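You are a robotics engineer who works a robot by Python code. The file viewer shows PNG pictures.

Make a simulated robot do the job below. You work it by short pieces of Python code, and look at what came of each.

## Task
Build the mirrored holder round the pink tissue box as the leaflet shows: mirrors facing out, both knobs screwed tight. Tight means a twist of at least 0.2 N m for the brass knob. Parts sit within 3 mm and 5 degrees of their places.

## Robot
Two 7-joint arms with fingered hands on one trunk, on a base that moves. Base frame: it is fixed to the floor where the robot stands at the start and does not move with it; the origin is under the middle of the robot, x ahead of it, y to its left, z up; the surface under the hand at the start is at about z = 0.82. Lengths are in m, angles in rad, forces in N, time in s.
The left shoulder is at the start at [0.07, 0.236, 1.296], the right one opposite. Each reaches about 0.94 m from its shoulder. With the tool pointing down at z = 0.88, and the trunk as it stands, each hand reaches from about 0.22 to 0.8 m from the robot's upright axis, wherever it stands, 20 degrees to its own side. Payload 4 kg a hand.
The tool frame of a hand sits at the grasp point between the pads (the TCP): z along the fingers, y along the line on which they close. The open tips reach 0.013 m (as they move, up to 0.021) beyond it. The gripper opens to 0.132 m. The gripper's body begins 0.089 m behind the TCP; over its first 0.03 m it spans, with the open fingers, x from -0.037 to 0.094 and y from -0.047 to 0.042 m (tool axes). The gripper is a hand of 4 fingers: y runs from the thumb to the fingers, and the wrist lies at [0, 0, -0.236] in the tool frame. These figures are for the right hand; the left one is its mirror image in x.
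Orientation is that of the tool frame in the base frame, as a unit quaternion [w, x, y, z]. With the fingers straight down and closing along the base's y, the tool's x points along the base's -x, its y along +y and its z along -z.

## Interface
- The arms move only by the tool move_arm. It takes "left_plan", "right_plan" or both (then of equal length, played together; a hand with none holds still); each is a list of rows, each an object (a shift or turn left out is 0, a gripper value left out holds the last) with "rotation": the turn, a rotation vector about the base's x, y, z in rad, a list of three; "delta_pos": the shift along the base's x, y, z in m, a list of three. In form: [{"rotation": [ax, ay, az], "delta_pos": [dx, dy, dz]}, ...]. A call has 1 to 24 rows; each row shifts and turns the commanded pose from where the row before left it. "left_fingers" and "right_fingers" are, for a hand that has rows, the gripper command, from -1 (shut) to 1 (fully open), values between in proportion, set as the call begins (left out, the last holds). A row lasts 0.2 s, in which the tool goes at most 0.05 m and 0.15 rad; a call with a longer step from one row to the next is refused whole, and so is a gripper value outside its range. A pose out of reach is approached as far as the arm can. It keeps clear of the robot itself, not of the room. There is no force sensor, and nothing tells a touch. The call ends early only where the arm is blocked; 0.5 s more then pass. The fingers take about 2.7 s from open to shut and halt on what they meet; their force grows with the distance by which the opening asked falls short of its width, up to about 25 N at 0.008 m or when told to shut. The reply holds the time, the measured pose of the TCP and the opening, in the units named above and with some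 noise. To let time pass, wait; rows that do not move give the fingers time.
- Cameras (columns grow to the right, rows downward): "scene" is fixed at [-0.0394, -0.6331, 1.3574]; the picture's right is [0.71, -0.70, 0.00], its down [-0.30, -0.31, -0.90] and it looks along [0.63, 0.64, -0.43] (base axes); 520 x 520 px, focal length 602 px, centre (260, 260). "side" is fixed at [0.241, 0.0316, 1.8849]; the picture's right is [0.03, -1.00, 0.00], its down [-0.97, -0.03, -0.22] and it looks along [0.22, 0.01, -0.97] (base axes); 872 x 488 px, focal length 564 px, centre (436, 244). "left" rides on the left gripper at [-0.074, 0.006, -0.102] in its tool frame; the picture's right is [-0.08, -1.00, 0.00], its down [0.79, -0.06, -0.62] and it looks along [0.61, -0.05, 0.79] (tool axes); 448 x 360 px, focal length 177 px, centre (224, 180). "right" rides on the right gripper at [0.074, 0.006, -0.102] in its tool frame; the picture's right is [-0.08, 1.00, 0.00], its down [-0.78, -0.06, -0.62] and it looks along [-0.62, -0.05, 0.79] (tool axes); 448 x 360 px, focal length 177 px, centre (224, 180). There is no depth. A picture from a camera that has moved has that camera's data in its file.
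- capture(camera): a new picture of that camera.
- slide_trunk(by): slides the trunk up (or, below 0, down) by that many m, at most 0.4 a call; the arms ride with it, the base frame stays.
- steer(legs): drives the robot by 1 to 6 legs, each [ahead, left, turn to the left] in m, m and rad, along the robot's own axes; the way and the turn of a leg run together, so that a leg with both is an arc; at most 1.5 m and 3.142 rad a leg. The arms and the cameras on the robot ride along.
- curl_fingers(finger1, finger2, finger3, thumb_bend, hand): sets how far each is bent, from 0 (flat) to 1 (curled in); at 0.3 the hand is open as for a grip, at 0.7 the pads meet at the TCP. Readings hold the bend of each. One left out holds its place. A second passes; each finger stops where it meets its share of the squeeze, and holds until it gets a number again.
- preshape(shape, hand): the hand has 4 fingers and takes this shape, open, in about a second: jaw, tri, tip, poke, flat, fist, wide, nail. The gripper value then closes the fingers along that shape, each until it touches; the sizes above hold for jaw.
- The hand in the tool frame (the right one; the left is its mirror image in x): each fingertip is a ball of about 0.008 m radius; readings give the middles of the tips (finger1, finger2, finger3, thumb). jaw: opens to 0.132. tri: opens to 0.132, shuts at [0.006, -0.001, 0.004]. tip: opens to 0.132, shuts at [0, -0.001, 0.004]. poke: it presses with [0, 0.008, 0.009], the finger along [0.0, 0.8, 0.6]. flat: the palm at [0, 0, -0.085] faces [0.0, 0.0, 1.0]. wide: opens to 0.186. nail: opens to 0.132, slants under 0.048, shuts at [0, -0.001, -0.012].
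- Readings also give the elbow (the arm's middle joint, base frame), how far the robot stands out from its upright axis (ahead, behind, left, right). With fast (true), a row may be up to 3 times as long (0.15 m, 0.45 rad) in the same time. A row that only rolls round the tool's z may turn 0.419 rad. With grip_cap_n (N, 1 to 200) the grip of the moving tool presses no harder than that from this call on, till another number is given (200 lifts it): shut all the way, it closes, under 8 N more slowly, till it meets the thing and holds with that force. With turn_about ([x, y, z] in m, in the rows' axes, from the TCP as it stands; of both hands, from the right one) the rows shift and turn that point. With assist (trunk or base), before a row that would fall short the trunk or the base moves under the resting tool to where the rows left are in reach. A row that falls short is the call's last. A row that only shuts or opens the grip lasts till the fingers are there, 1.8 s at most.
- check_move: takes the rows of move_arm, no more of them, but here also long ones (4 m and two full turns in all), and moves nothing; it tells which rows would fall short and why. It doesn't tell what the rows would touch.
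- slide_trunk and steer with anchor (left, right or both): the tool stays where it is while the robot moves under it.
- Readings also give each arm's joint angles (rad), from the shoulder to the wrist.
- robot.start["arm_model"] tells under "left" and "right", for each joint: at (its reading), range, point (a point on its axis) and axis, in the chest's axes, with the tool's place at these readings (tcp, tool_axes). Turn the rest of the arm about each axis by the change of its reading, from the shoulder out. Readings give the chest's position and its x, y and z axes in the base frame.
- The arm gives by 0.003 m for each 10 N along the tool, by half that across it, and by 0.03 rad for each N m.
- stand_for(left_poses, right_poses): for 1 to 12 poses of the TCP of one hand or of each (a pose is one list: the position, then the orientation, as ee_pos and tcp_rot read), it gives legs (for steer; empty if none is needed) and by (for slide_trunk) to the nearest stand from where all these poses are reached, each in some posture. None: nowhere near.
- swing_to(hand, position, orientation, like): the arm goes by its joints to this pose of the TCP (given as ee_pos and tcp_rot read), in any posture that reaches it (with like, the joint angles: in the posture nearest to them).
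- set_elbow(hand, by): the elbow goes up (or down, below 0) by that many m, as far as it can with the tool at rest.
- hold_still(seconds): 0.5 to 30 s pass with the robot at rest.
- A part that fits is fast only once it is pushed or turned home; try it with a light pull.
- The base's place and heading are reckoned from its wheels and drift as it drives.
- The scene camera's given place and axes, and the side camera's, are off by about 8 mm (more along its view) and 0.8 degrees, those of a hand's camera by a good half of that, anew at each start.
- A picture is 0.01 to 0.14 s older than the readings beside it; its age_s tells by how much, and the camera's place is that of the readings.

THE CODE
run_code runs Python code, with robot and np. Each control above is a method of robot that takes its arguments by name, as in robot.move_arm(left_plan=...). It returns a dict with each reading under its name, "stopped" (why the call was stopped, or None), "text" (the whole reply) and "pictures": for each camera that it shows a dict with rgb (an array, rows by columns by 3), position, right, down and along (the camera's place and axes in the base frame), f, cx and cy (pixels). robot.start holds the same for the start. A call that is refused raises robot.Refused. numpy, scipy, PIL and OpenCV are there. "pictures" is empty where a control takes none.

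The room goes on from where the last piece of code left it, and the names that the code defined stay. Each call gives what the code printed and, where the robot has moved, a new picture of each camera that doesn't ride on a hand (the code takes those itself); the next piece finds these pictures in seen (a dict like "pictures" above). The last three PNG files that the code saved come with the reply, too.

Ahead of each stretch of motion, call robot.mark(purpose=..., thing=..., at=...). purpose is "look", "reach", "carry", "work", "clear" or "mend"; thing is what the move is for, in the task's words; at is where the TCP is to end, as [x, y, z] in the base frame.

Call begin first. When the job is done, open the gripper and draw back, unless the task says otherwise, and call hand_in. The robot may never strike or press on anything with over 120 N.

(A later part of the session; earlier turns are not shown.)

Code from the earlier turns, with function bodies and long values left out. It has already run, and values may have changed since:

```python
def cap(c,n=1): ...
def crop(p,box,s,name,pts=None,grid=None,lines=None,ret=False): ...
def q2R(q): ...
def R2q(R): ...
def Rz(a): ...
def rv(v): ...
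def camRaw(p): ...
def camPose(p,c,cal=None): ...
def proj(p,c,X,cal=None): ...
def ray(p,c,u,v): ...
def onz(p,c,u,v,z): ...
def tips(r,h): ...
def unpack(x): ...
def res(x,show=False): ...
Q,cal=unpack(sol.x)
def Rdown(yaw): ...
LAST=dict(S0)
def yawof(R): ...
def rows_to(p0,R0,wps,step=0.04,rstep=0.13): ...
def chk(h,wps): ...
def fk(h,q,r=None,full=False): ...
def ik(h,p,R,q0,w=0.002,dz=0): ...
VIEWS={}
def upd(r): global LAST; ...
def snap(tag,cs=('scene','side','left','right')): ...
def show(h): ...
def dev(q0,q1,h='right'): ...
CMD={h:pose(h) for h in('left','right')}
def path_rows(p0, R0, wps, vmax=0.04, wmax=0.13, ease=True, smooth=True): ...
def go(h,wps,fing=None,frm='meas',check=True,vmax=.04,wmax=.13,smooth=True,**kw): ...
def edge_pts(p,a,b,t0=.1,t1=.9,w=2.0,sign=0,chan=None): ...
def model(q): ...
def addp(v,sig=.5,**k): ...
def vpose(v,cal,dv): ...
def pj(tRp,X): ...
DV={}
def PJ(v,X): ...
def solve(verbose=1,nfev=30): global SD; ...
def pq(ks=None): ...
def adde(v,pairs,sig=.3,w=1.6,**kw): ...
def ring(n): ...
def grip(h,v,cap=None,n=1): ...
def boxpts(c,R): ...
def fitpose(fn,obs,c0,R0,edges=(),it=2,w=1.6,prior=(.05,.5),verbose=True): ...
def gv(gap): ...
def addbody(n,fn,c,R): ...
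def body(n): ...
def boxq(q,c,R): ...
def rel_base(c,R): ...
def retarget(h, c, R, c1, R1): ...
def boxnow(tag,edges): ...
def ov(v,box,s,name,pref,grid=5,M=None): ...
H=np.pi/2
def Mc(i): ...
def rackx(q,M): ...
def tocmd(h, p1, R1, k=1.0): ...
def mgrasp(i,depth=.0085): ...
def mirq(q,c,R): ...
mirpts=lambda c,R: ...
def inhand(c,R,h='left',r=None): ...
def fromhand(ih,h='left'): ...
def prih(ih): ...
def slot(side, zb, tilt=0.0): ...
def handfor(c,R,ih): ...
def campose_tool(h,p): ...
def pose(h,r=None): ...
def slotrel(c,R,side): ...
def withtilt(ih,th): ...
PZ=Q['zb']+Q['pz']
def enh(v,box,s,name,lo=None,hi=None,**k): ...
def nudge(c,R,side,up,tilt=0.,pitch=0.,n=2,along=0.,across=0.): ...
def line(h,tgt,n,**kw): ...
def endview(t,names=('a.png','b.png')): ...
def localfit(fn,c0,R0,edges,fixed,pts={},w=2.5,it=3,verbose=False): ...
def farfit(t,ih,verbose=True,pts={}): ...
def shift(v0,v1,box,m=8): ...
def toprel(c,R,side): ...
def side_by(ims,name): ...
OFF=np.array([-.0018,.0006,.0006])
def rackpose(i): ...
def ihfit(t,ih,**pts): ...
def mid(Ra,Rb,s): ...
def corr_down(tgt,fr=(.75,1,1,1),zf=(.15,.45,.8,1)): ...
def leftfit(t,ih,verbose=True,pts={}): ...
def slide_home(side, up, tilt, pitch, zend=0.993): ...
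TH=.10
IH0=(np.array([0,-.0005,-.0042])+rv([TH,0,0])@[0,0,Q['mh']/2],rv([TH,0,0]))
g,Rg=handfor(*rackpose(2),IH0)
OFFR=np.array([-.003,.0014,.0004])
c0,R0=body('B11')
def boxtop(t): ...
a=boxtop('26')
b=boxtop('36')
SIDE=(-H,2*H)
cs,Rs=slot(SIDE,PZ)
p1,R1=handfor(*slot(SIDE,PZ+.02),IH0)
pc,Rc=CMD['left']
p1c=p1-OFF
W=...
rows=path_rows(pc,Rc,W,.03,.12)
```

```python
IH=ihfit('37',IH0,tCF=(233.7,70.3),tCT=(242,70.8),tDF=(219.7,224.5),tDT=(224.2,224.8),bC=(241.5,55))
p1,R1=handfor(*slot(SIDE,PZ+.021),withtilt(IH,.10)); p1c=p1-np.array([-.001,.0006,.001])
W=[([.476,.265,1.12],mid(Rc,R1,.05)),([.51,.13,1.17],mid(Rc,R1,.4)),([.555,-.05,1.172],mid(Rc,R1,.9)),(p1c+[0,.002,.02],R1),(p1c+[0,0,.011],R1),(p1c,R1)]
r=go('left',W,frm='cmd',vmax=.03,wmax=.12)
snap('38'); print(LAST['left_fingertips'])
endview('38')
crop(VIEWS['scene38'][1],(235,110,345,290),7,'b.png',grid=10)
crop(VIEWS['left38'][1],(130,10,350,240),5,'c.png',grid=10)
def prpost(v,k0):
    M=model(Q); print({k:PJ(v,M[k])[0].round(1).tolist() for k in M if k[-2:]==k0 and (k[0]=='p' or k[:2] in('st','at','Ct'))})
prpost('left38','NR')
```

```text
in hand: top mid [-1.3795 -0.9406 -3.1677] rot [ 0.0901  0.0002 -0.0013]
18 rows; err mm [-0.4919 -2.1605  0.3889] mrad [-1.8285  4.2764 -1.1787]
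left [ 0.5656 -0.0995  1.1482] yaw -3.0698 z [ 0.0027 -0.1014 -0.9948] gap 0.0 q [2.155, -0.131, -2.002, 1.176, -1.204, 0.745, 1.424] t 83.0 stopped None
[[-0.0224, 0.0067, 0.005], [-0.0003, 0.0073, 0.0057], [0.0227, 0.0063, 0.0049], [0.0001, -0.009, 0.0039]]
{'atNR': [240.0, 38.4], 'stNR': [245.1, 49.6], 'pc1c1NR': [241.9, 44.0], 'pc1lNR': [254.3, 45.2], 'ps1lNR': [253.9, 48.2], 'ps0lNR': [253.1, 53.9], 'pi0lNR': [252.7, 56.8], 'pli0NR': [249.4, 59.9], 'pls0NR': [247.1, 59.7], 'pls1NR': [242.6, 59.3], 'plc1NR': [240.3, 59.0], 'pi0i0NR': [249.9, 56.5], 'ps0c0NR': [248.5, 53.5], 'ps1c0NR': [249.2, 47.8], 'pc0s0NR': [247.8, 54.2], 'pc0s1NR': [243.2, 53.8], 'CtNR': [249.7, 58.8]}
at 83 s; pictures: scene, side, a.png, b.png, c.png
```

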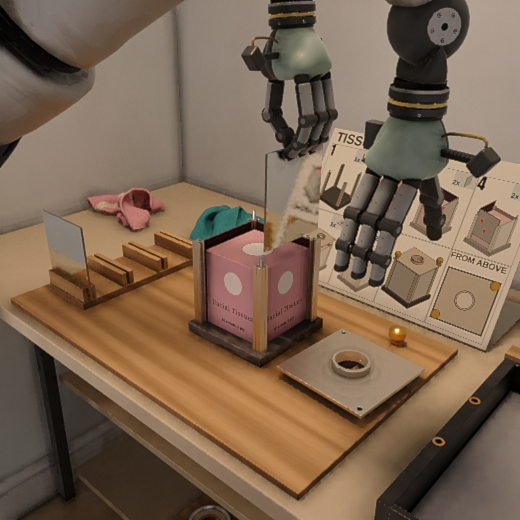

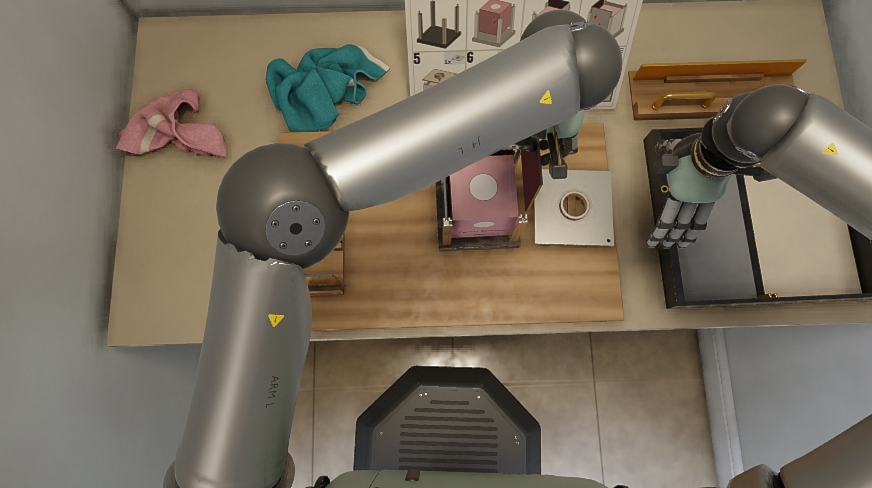

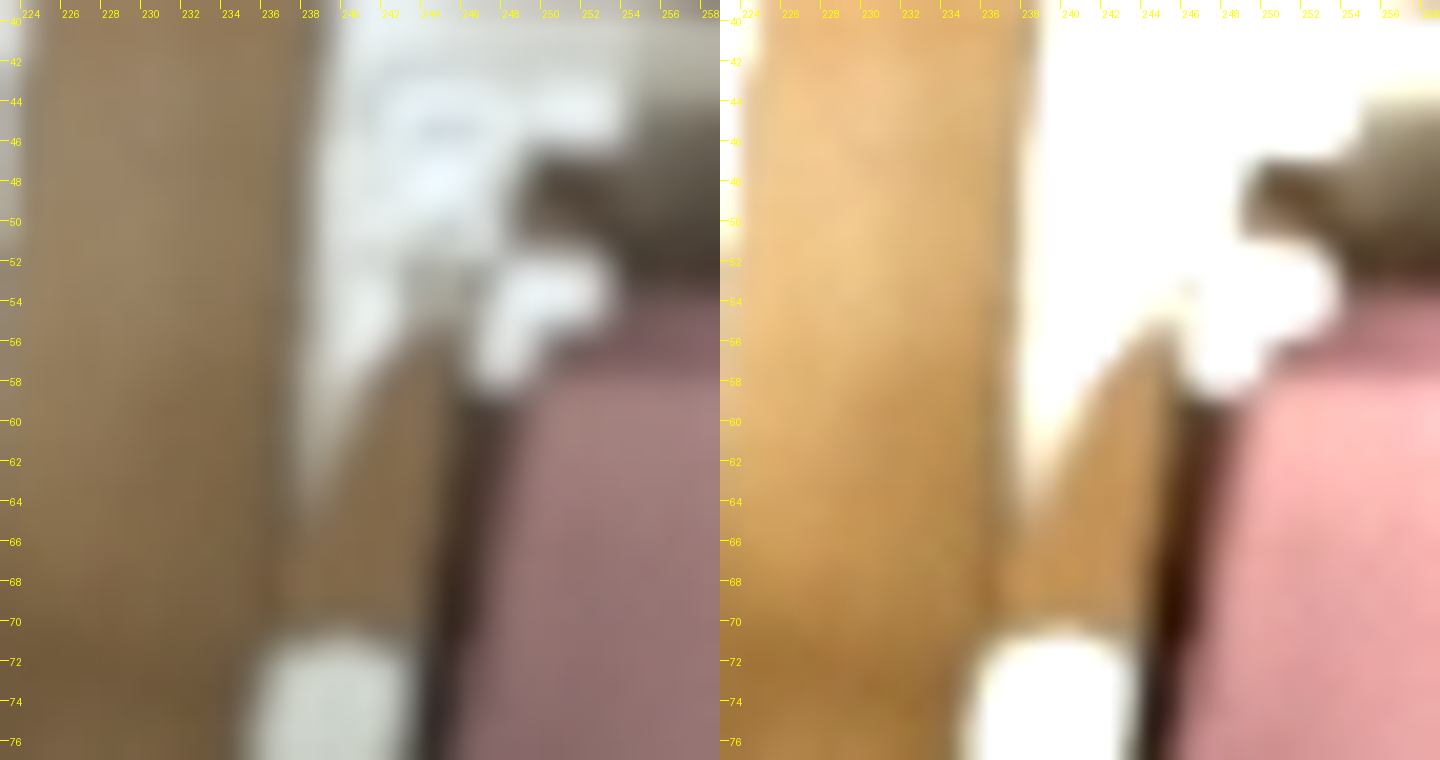

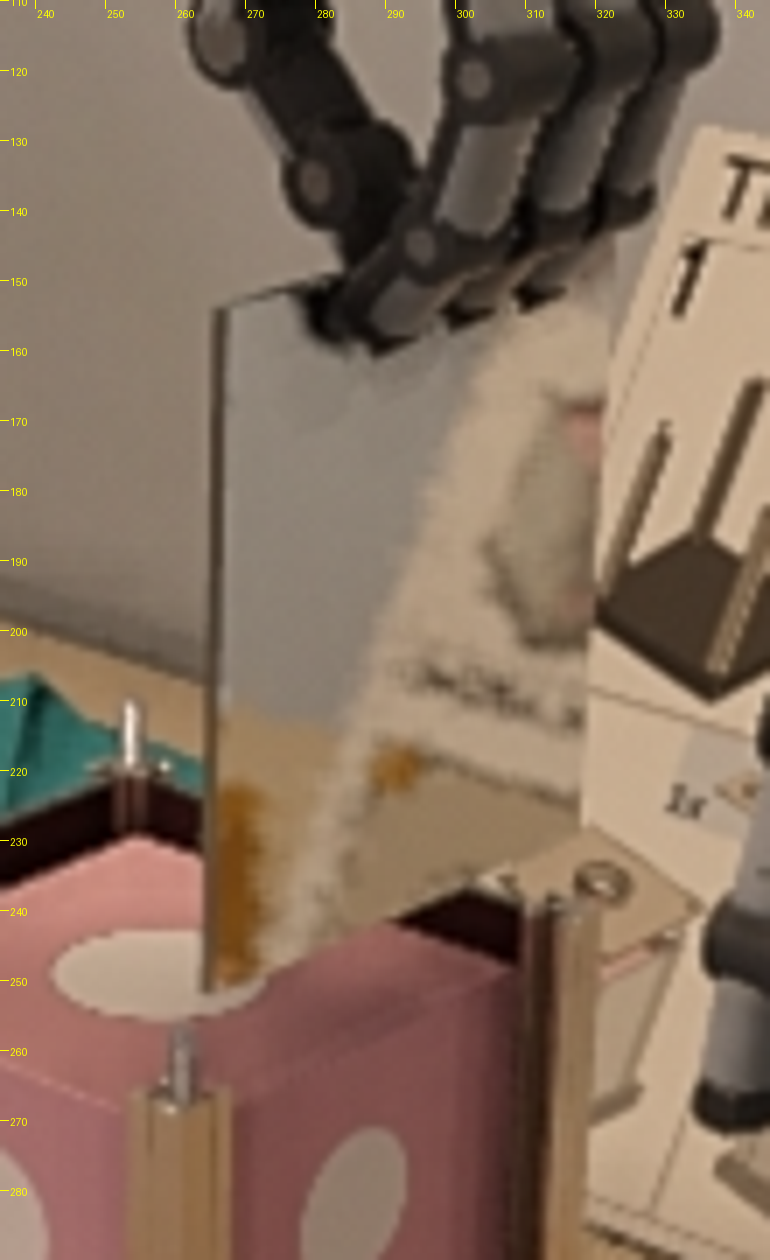

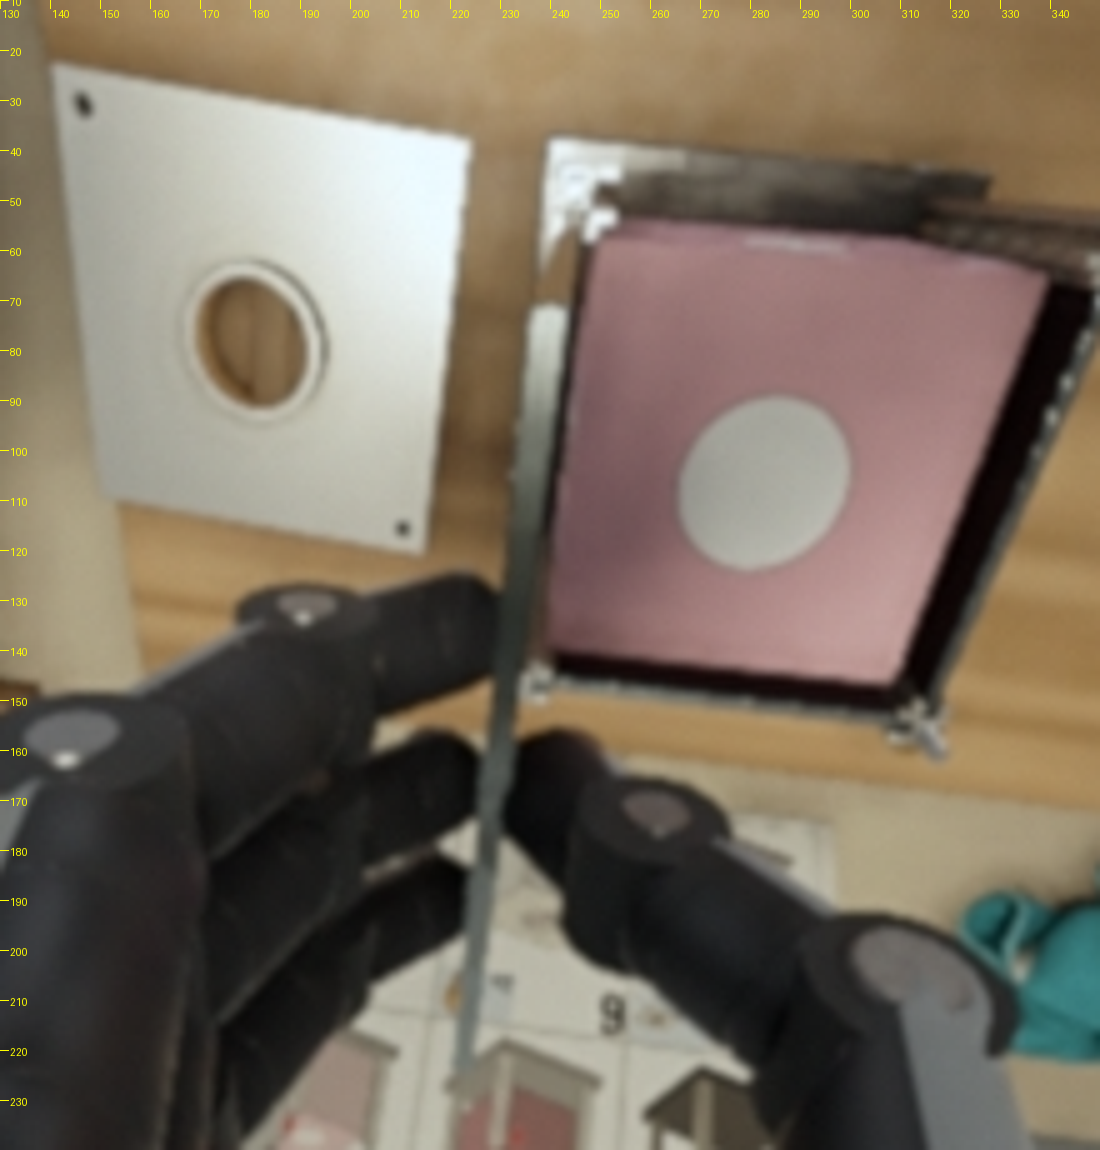

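```python
def rightfit(t,ih,verbose=True,pts={}):
    return localfit(mirpts,*fromhand(ih),{'left'+t:['tCF tDF .02 .25','tCT tDT .02 .2','tCF tCT .2 .8','tCF tDF .7 .92','tCT tDT .7 .92','bCT tCT .3 .9'],'scene'+t:['tCT bCT .05 .5','bCF bDF .1 .7','tDF bDF .3 .55'],'side'+t:['bCT bDT .1 .55','tCT bCT .2 .9','tCT tDT .03 .25']},
     {'left'+t:['CtNL CtFL .1 .9','CtFL CtFR .1 .9','atNL atNR .1 .9','ltNL ltFL','ltNL ltNR','ltFL ltFR','ltFR ltNR']},verbose=verbose,pts=pts)
pts={'left38':dict(pc1lNR=(254.3,43.5),ps1lNR=(254,46.7),ps0lNR=(253.5,51.9),pi0lNR=(253.2,55.2),pli0NR=(249.7,58.6),pls0NR=(246.6,58.4),stNR=(245,48),stFL=(317.3,159.8,.6),tCF=(235.7,70.6,.3),tCT=(244,71.2,.3),bCF=(243.5,55.3,.4),bCT=(247,55.5,.4)),'scene38':dict(tCT=(265.3,154.3),bCT=(263.7,251.7),bDF=(317.6,228,.7))}
c,R=rightfit('38',IH,pts=pts); slotrel(c,R,SIDE); toprel(c,R,SIDE); IH=inhand(c,R); prih(IH); print(DV['left38'])
Mm=mirpts(c,R)
crop(VIEWS['side38'][1],(505,140,560,230),12,'a.png',grid=5,pts=PJ('side38',[Mm[k] for k in('bCT','bDT','tCT','tCF')]))
crop(VIEWS['right38'][1],(150,220,270,345),9,'b.png',grid=10,pts=PJ('right38',[Mm[k] for k in('bCF','bDF','tDF','tCF')]))
```

```text
left38 {'pc1lNR': [0.3, 0.2], 'ps1lNR': [0.2, 0.1], 'ps0lNR': [-0.1, 0.6], 'pi0lNR': [-0.2, 0.3], 'pli0NR': [-0.0, 0.0], 'pls0NR': [0.7, -0.0], 'stNR': [0.3, 0.1], 'stFL': [1.0, 2.4], 'tCF': [0.0, -0.0], 'tCT': [0.0, 0.3], 'bCF': [-0.7, -0.1], 'bCT': [-0.6, 0.1]}
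scene38 {'tCT': [0.1, -0.5], 'bCT': [-0.6, 0.2], 'bDF': [0.5, 1.0]}
   left38 tCF tDF [-0.8 -0.9 -0.9]
   left38 tCT tDT [0.2 0.2]
   left38 tCF tCT [0.3 0.1]
   left38 tCF tDF [0.9 0.7 1.1]
   left38 tCT tDT [-0.1 -0.2 -0.2]
   left38 bCT tCT [0.2 0. ]
   scene38 tCT bCT [ 0.  -0.1 -0.3 -0.4]
   scene38 bCF bDF [ 0.1 -0.2  0.3]
   scene38 tDF bDF [0.6 0.5]
   side38 bCT bDT [0.4 0.3 0.3]
   side38 tCT bCT [-0.  -0.2]
   left38 CtNL CtFL [-0.2 -0.2 -0.3 -0.3 -0.3 -0.4]
   left38 CtFL CtFR [-0.4 -0.4 -0.3 -0.3 -0.2]
   left38 atNL atNR [-0.1  0.6  0.8 -0.5 -0.5]
   left38 ltNL ltFL [ 0.1  0.  -0.  -0.1 -0.1 -0. ]
   left38 ltNL ltNR [-0.2 -0.2 -0.2 -0.3 -0.3 -0.2]
   left38 ltFL ltFR [0.1 0.1 0.1 0.1 0.1]
   left38 ltFR ltNR [ 0.2  0.  -0.  -0.  -0.1 -0.1]
bC along 1.15 across 0.88 up 20.59 | bD along 1.14 across 2.33 up 20.16 | rot [ 0.0051 -0.0035  0.0121]
tC along 1.63 across 1.59 up 158.56 | tD along 1.62 across 3.04 up 158.13
in hand: top mid [-0.075  -1.3298 -3.1998] rot [0.1066 0.0005 0.0096]
[ 0.0013  0.0001 -0.0007 -0.0008 -0.0006 -0.0005]
at 83 s; pictures: a.png, b.png
```

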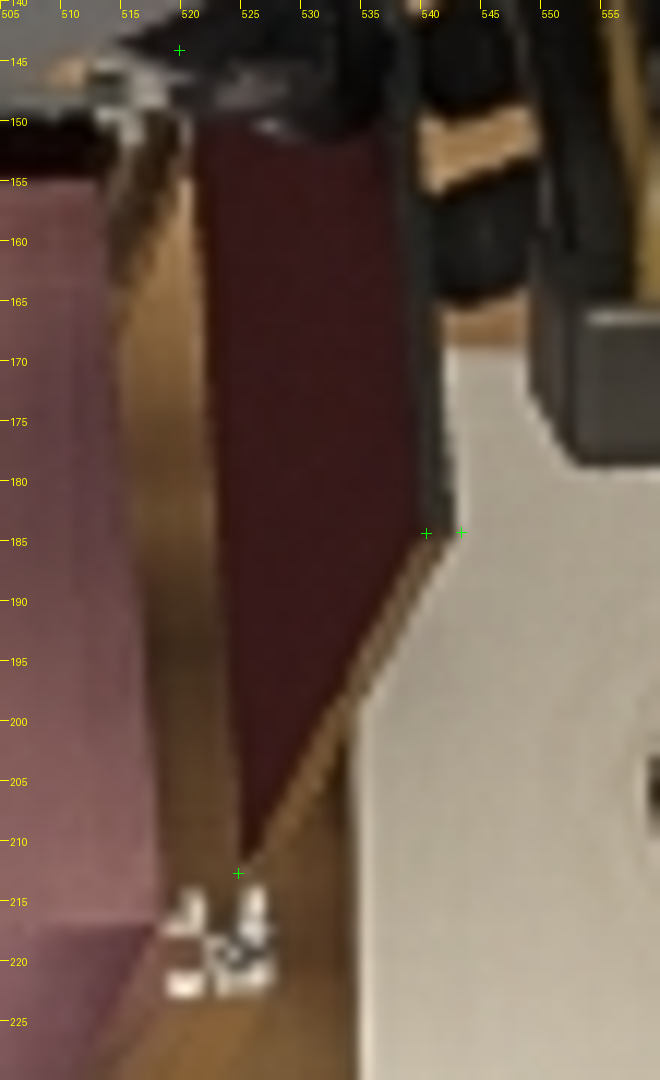

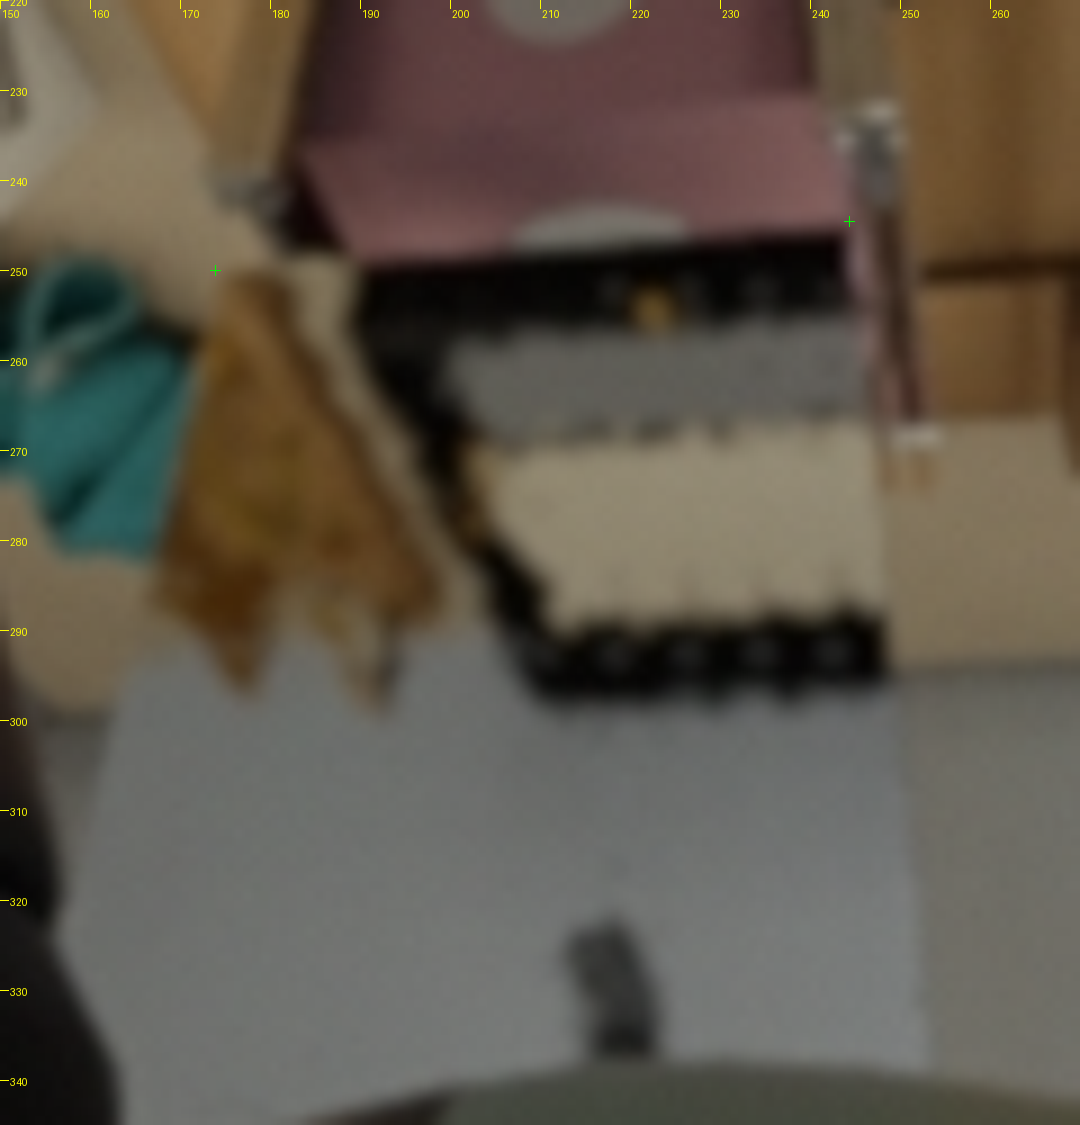

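```python
corr_down(nudge(c,R,SIDE,.0055,tilt=.002,pitch=.006))
snap('39'); endview('39')
prpost('left39','NR')
print(shift('left38','left39',(232,66,246,80)),shift('left38','left39',(217,205,231,230)))
M=model(Q)
crop(VIEWS['left39'][1],(220,135,250,165),26,'b.png',grid=2)
crop(VIEWS['side39'][1],(505,140,560,230),12,'c.png',grid=5)
```

```text
move mm [ -2.5455   1.8462 -14.8684] mrad [-2.4106 -9.7473 12.1091]
left [ 0.5612 -0.097   1.1341] yaw -3.0524 z [ 0.0129 -0.0976 -0.9951] gap 0.0 q [2.131, -0.106, -1.979, 1.229, -1.197, 0.682, 1.471] t 84.3 stopped None
{'atNR': [238.3, 39.2], 'stNR': [242.7, 53.4], 'pc1c1NR': [239.5, 47.2], 'pc1lNR': [252.5, 48.6], 'ps1lNR': [252.0, 51.8], 'ps0lNR': [251.1, 57.7], 'pi0lNR': [250.6, 60.7], 'pli0NR': [247.2, 63.8], 'pls0NR': [244.8, 63.5], 'pls1NR': [240.1, 63.0], 'plc1NR': [237.7, 62.7], 'pi0i0NR': [247.7, 60.3], 'ps0c0NR': [246.3, 57.1], 'ps1c0NR': [247.1, 51.3], 'pc0s0NR': [245.6, 57.9], 'pc0s1NR': [240.8, 57.3], 'CtNR': [247.6, 62.3]}
[-0.0473 -0.0143] [-1.0083  2.8566]
at 84 s; pictures: scene, side, a.png, b.png, c.png
```

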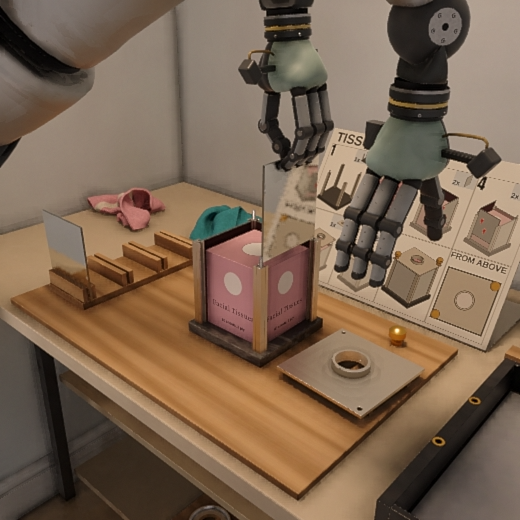

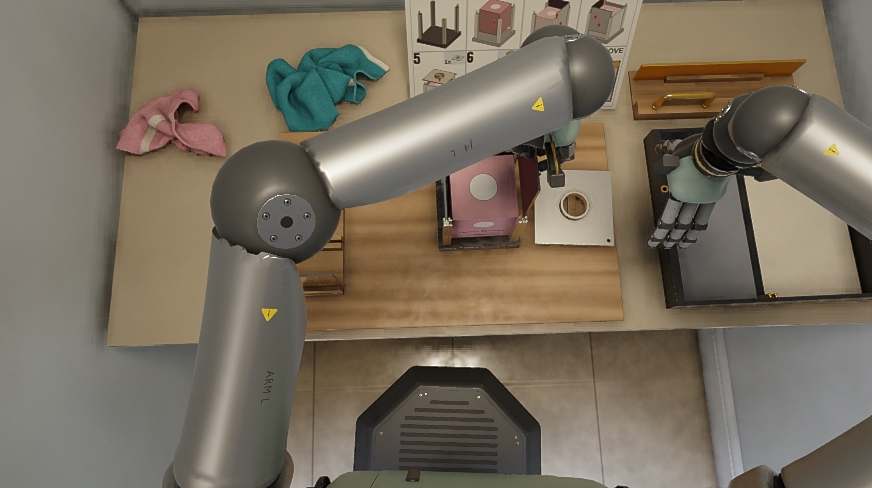

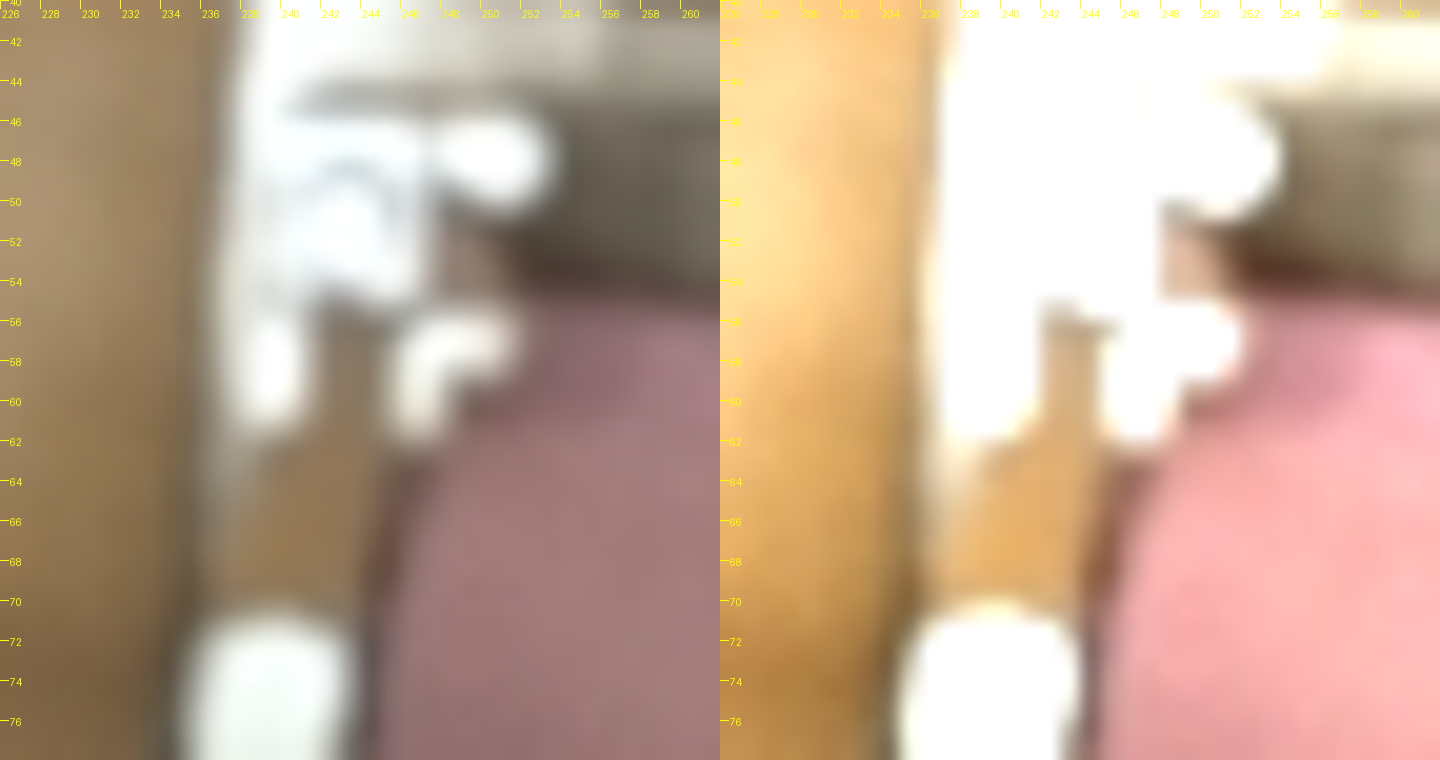

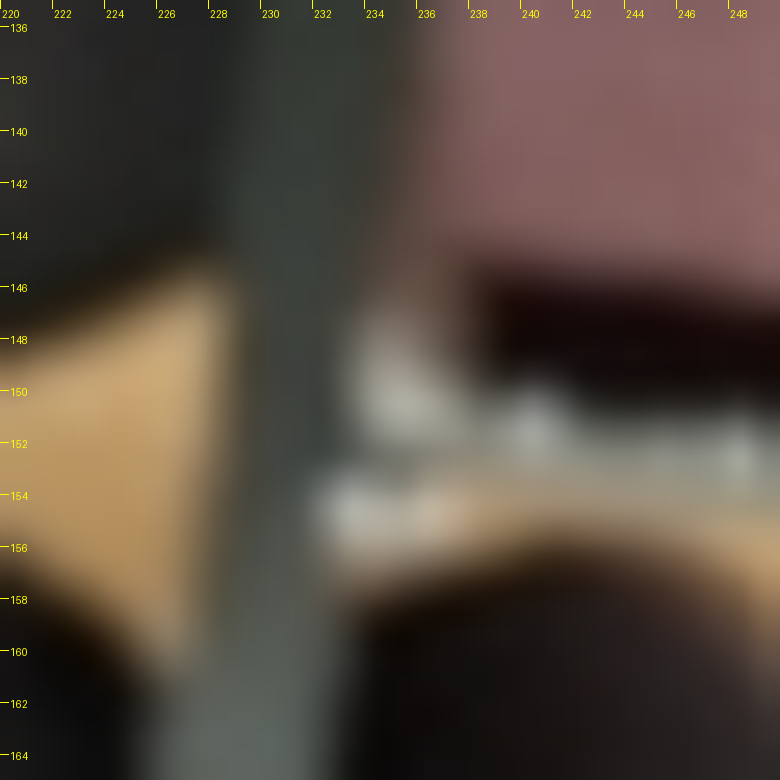

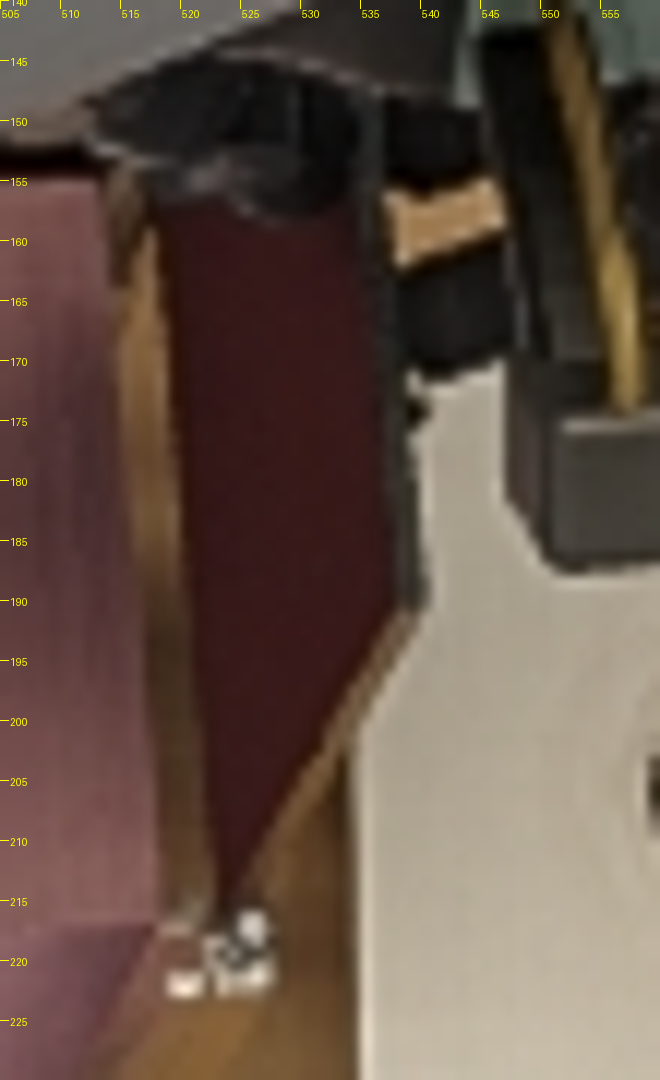

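```python
pts={'left39':dict(pc1lNR=(253.4,46.5),ps1lNR=(253,50),ps0lNR=(252,55.8),pi0lNR=(251.5,58.9),pli0NR=(248.2,62),pls0NR=(245.4,61.8),pls1NR=(241,61.5),stNR=(243.4,51.7),tCF=(235.7,70.6,.3),tCT=(244,71.2,.3),bCF=(242.4,55.3,.4),bCT=(246.1,55.5,.4))}
c,R=rightfit('39',IH,pts=pts); slotrel(c,R,SIDE); toprel(c,R,SIDE); IH=inhand(c,R); prih(IH); print(DV['left39'])
M=model(Q);Mm=mirpts(c,R)
def dview(t,k0,c,R,name='b.png'):
    M=model(Q);Mm=mirpts(c,R); v='left'+t
    side_by([crop(VIEWS[v][1],(220,135,250,165),24,None,grid=2,pts=PJ(v,[M[k+k0] for k in('pli0','pls0','pi0l','ps0l','pc0s0','pc1l')]+[Mm['bDT']]),ret=True),crop(VIEWS[v][1],(208,203,238,233),24,None,grid=2,pts=PJ(v,[Mm['tDT'],Mm['tDF']]),ret=True)],name)
dview('39','FR',c,R)
```

```text
left39 {'pc1lNR': [0.0, 0.3], 'ps1lNR': [-0.1, 0.1], 'ps0lNR': [0.0, 0.2], 'pi0lNR': [0.1, 0.1], 'pli0NR': [-0.1, 0.2], 'pls0NR': [0.2, 0.1], 'pls1NR': [-0.1, -0.1], 'stNR': [0.2, -0.2], 'tCF': [-0.0, -0.0], 'tCT': [0.0, 0.3], 'bCF': [0.1, -0.1], 'bCT': [0.1, 0.1]}
   left39 tCF tDF [-0.6 -0.7 -0.7]
   left39 tCT tDT [0.4 0.7]
   left39 tCF tCT [0.2 0.1]
   left39 tCF tDF [ 0.9  0.8 -0.4]
   left39 tCT tDT [0.1 0.  0. ]
   left39 bCT tCT [-0.3]
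   scene39 tCT bCT [-0.3 -0.  -0.1 -0.2]
   scene39 bCF bDF [ 0.   0.  -0.1]
   scene39 tDF bDF [0.5 0.5]
   side39 bCT bDT [0.1 0.1 0.1]
   side39 tCT bCT [-0.1 -0.1]
   left39 CtNL CtFL [-0.1 -0.2 -0.2 -0.2 -0.3 -0.3]
   left39 CtFL CtFR [-0.2 -0.2 -0.2 -0.2 -0.1]
   left39 atNL atNR [ 0.1  0.4  0.9 -0.5 -0.4]
   left39 ltNL ltFL [-0.  -0.  -0.  -0.  -0.1 -0. ]
   left39 ltNL ltNR [ 0.  -0.1 -0.2 -0.2 -0.3 -0.3]
   left39 ltFL ltFR [0.1 0.2 0.1 0.2 0.2]
   left39 ltFR ltNR [ 0.2  0.  -0.1 -0.1 -0.1 -0.1]
bC along -1.63 across -0.27 up 6.09 | bD along -1.63 across -1.29 up 6.73 | rot [ 0.0053  0.0054 -0.0085]
tC along -2.36 across 0.46 up 144.06 | tD along -2.37 across -0.56 up 144.70
in hand: top mid [ 0.1569 -0.9478 -3.2662] rot [0.1037 0.0009 0.0074]
[ 0.0016 -0.0004 -0.001  -0.0017 -0.0011 -0.0003]
at 84 s; pictures: b.png
```

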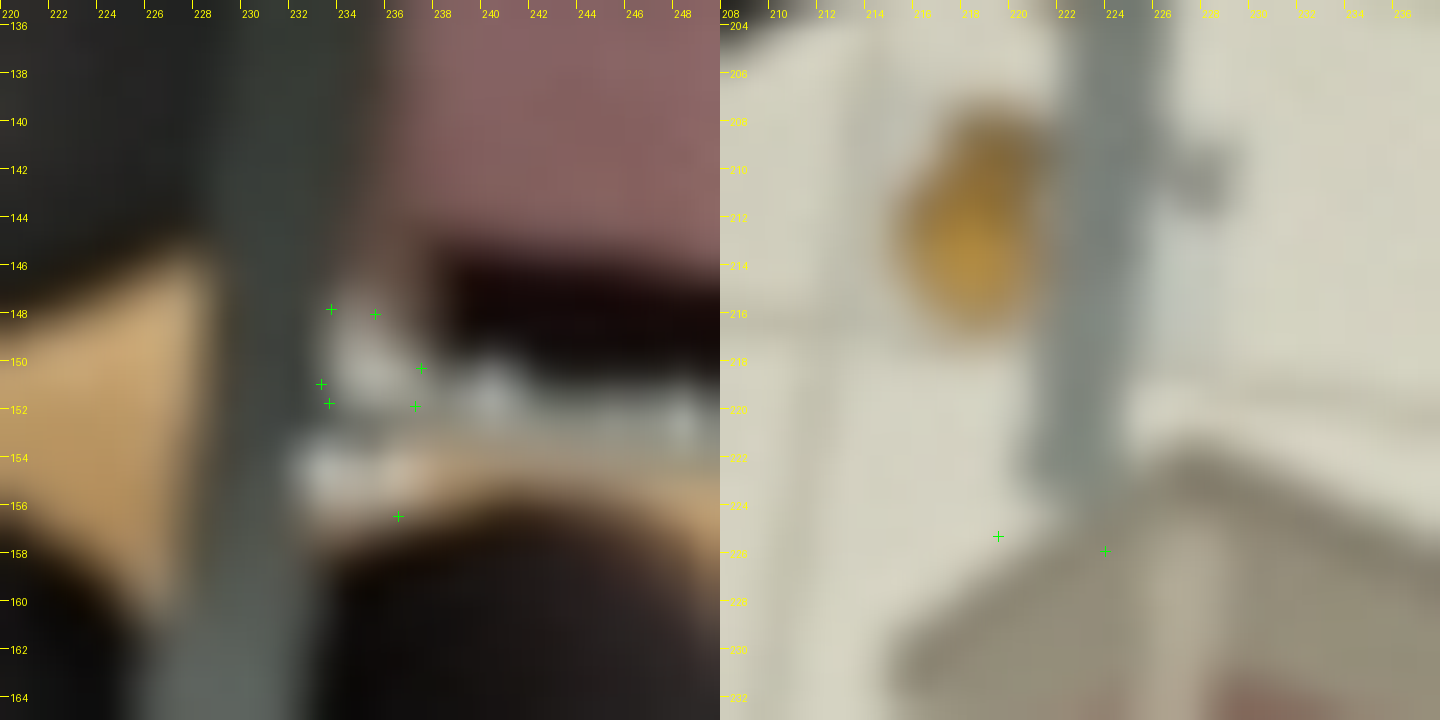

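```python
corr_down(nudge(c,R,SIDE,.0022,tilt=.005,pitch=.005),fr=(.8,1,1),zf=(.25,.65,1))
snap('40'); endview('40')
s=shift('left39','left40',(238,42,256,56)); print(s,shift('left39','left40',(232,66,246,80)))
def moved(pts,s,keep='tb'): return {k:((v[0],v[1]) if k[0] in keep else (v[0]+s[0],v[1]+s[1]))+tuple(v[2:]) for k,v in pts.items()}
pts={'left40':moved(pts['left39'],s)}
c,R=rightfit('40',IH,pts=pts,verbose=False); slotrel(c,R,SIDE); toprel(c,R,SIDE); prih(inhand(c,R)); print(DV['left40'])
dview('40','FR',c,R)
crop(VIEWS['side40'][1],(505,140,560,230),12,'c.png',grid=5)
```

```text
move mm [ 1.7159 -0.6139 -4.2097] mrad [-0.2856  0.3665 -8.4763]
left [ 0.5637 -0.0965  1.1296] yaw -3.0625 z [ 0.0132 -0.0959 -0.9953] gap 0.0 q [2.122, -0.108, -1.984, 1.225, -1.194, 0.681, 1.461] t 86.1 stopped None
[-0.3389 -1.1147] [0.3951 0.0355]
bC along -0.57 across -0.26 up 1.26 | bD along -0.57 across -0.44 up 1.86 | rot [ 0.0021  0.0051 -0.0015]
tC along -1.26 across 0.04 up 139.23 | tD along -1.27 across -0.14 up 139.84
in hand: top mid [-1.2338 -0.6445 -2.8963] rot [ 0.0989 -0.0007  0.0042]
[ 0.0002 -0.001  -0.001  -0.0023  0.0002 -0.0005]
at 86 s; pictures: scene, side, a.png, b.png, c.png
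```

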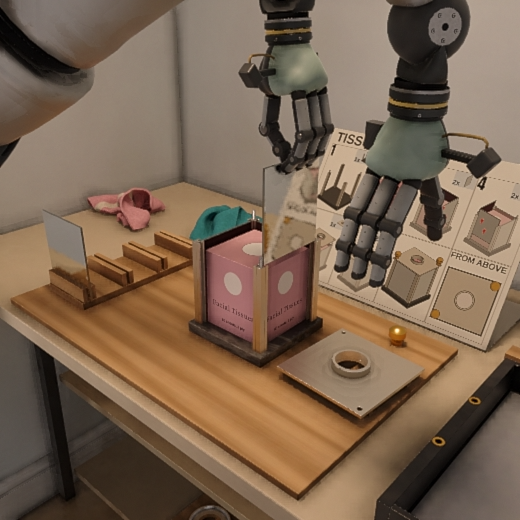

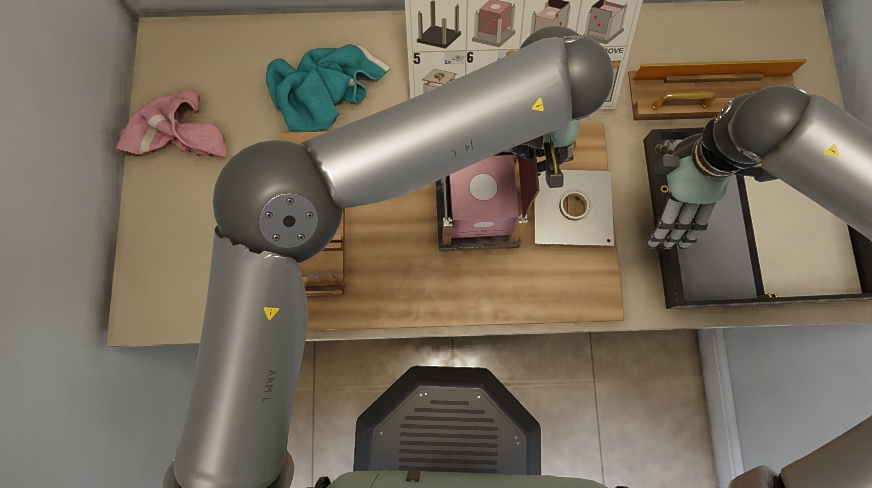

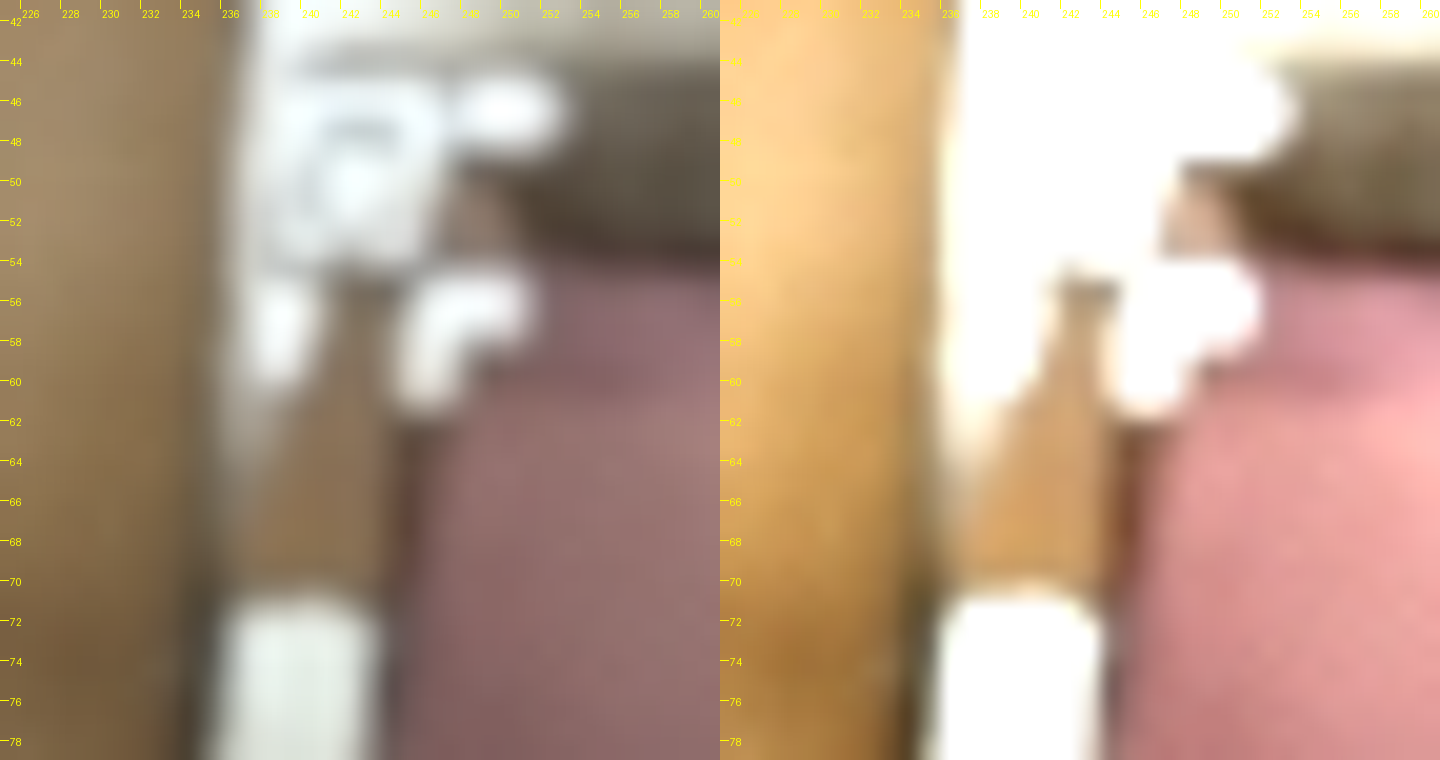

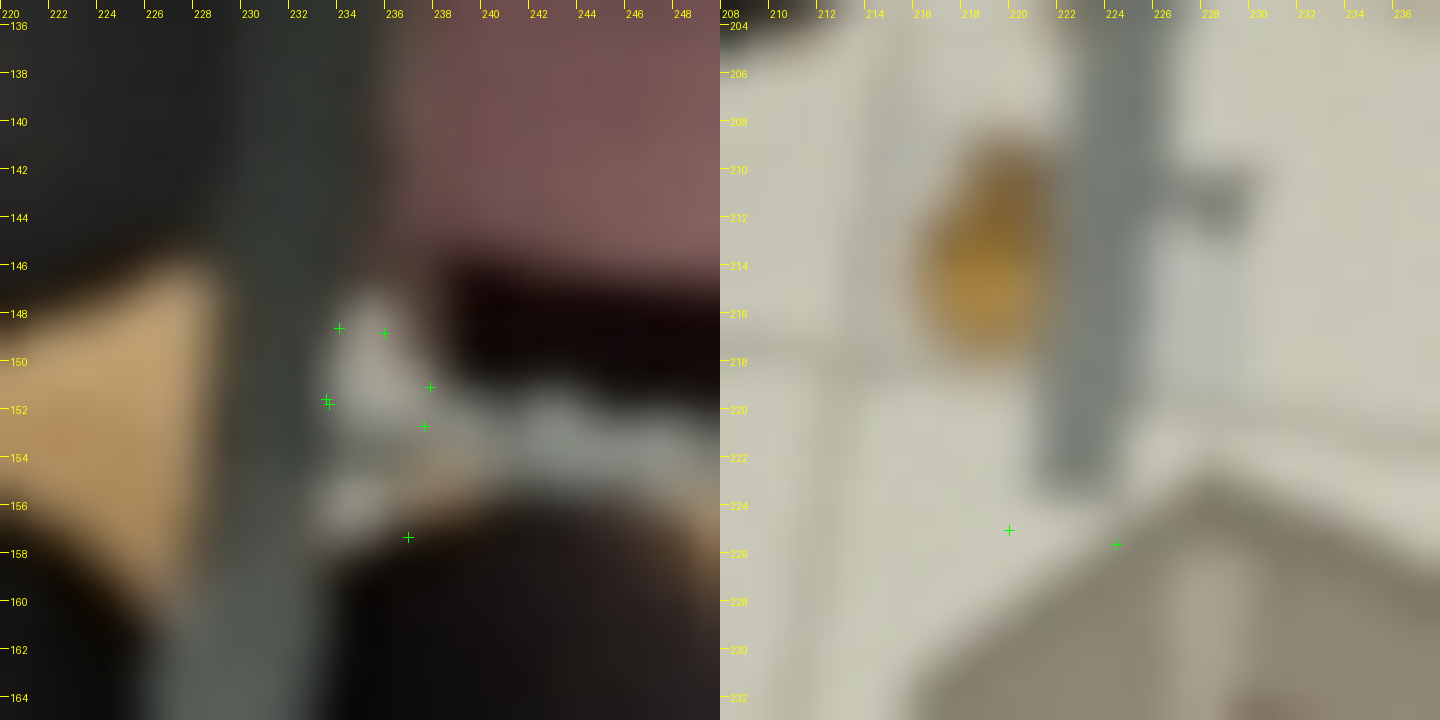

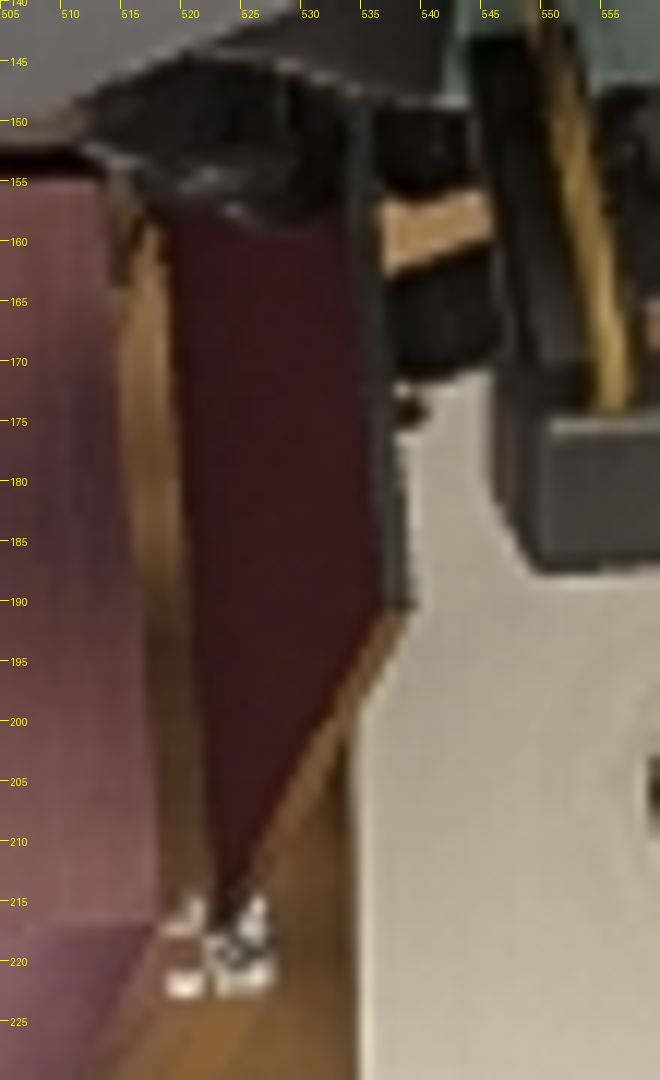

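```python
robot.mark(purpose='work',thing='mirror into the right slots',at=[.564,-.096,.994])
corr_down(nudge(c,R,SIDE,-.0045,tilt=.002,pitch=.005,along=-.0002,across=-.0001),fr=(1,1,1,1),zf=(.1,.35,.7,1))
snap('41'); endview('41')
print('post',shift('left40','left41',(238,42,256,55)),'tC',shift('left40','left41',(232,66,246,80)),'scene',shift('scene40','scene41',(258,160,276,175)))
side_by([crop(VIEWS['left'+t][1],(208,140,248,235),10,None,grid=5,ret=True) for t in('40','41')]+[crop(VIEWS['scene41'][1],(250,215,325,280),12,None,grid=10,ret=True)],'b.png')
```

```text
move mm [ 0.3894 -0.2038 -6.0622] mrad [-0.1493  0.0492 -1.5315]
left [ 0.5636 -0.0974  1.1229] yaw -3.0633 z [ 0.0134 -0.0941 -0.9955] gap 0.0 q [2.112, -0.108, -1.986, 1.227, -1.189, 0.668, 1.464] t 87.2 stopped None
post [ 0.1331 -0.4158] tC [-0.014  -0.0141] scene [0.1072 4.2437]
at 87 s; pictures: scene, side, a.png, b.png
```

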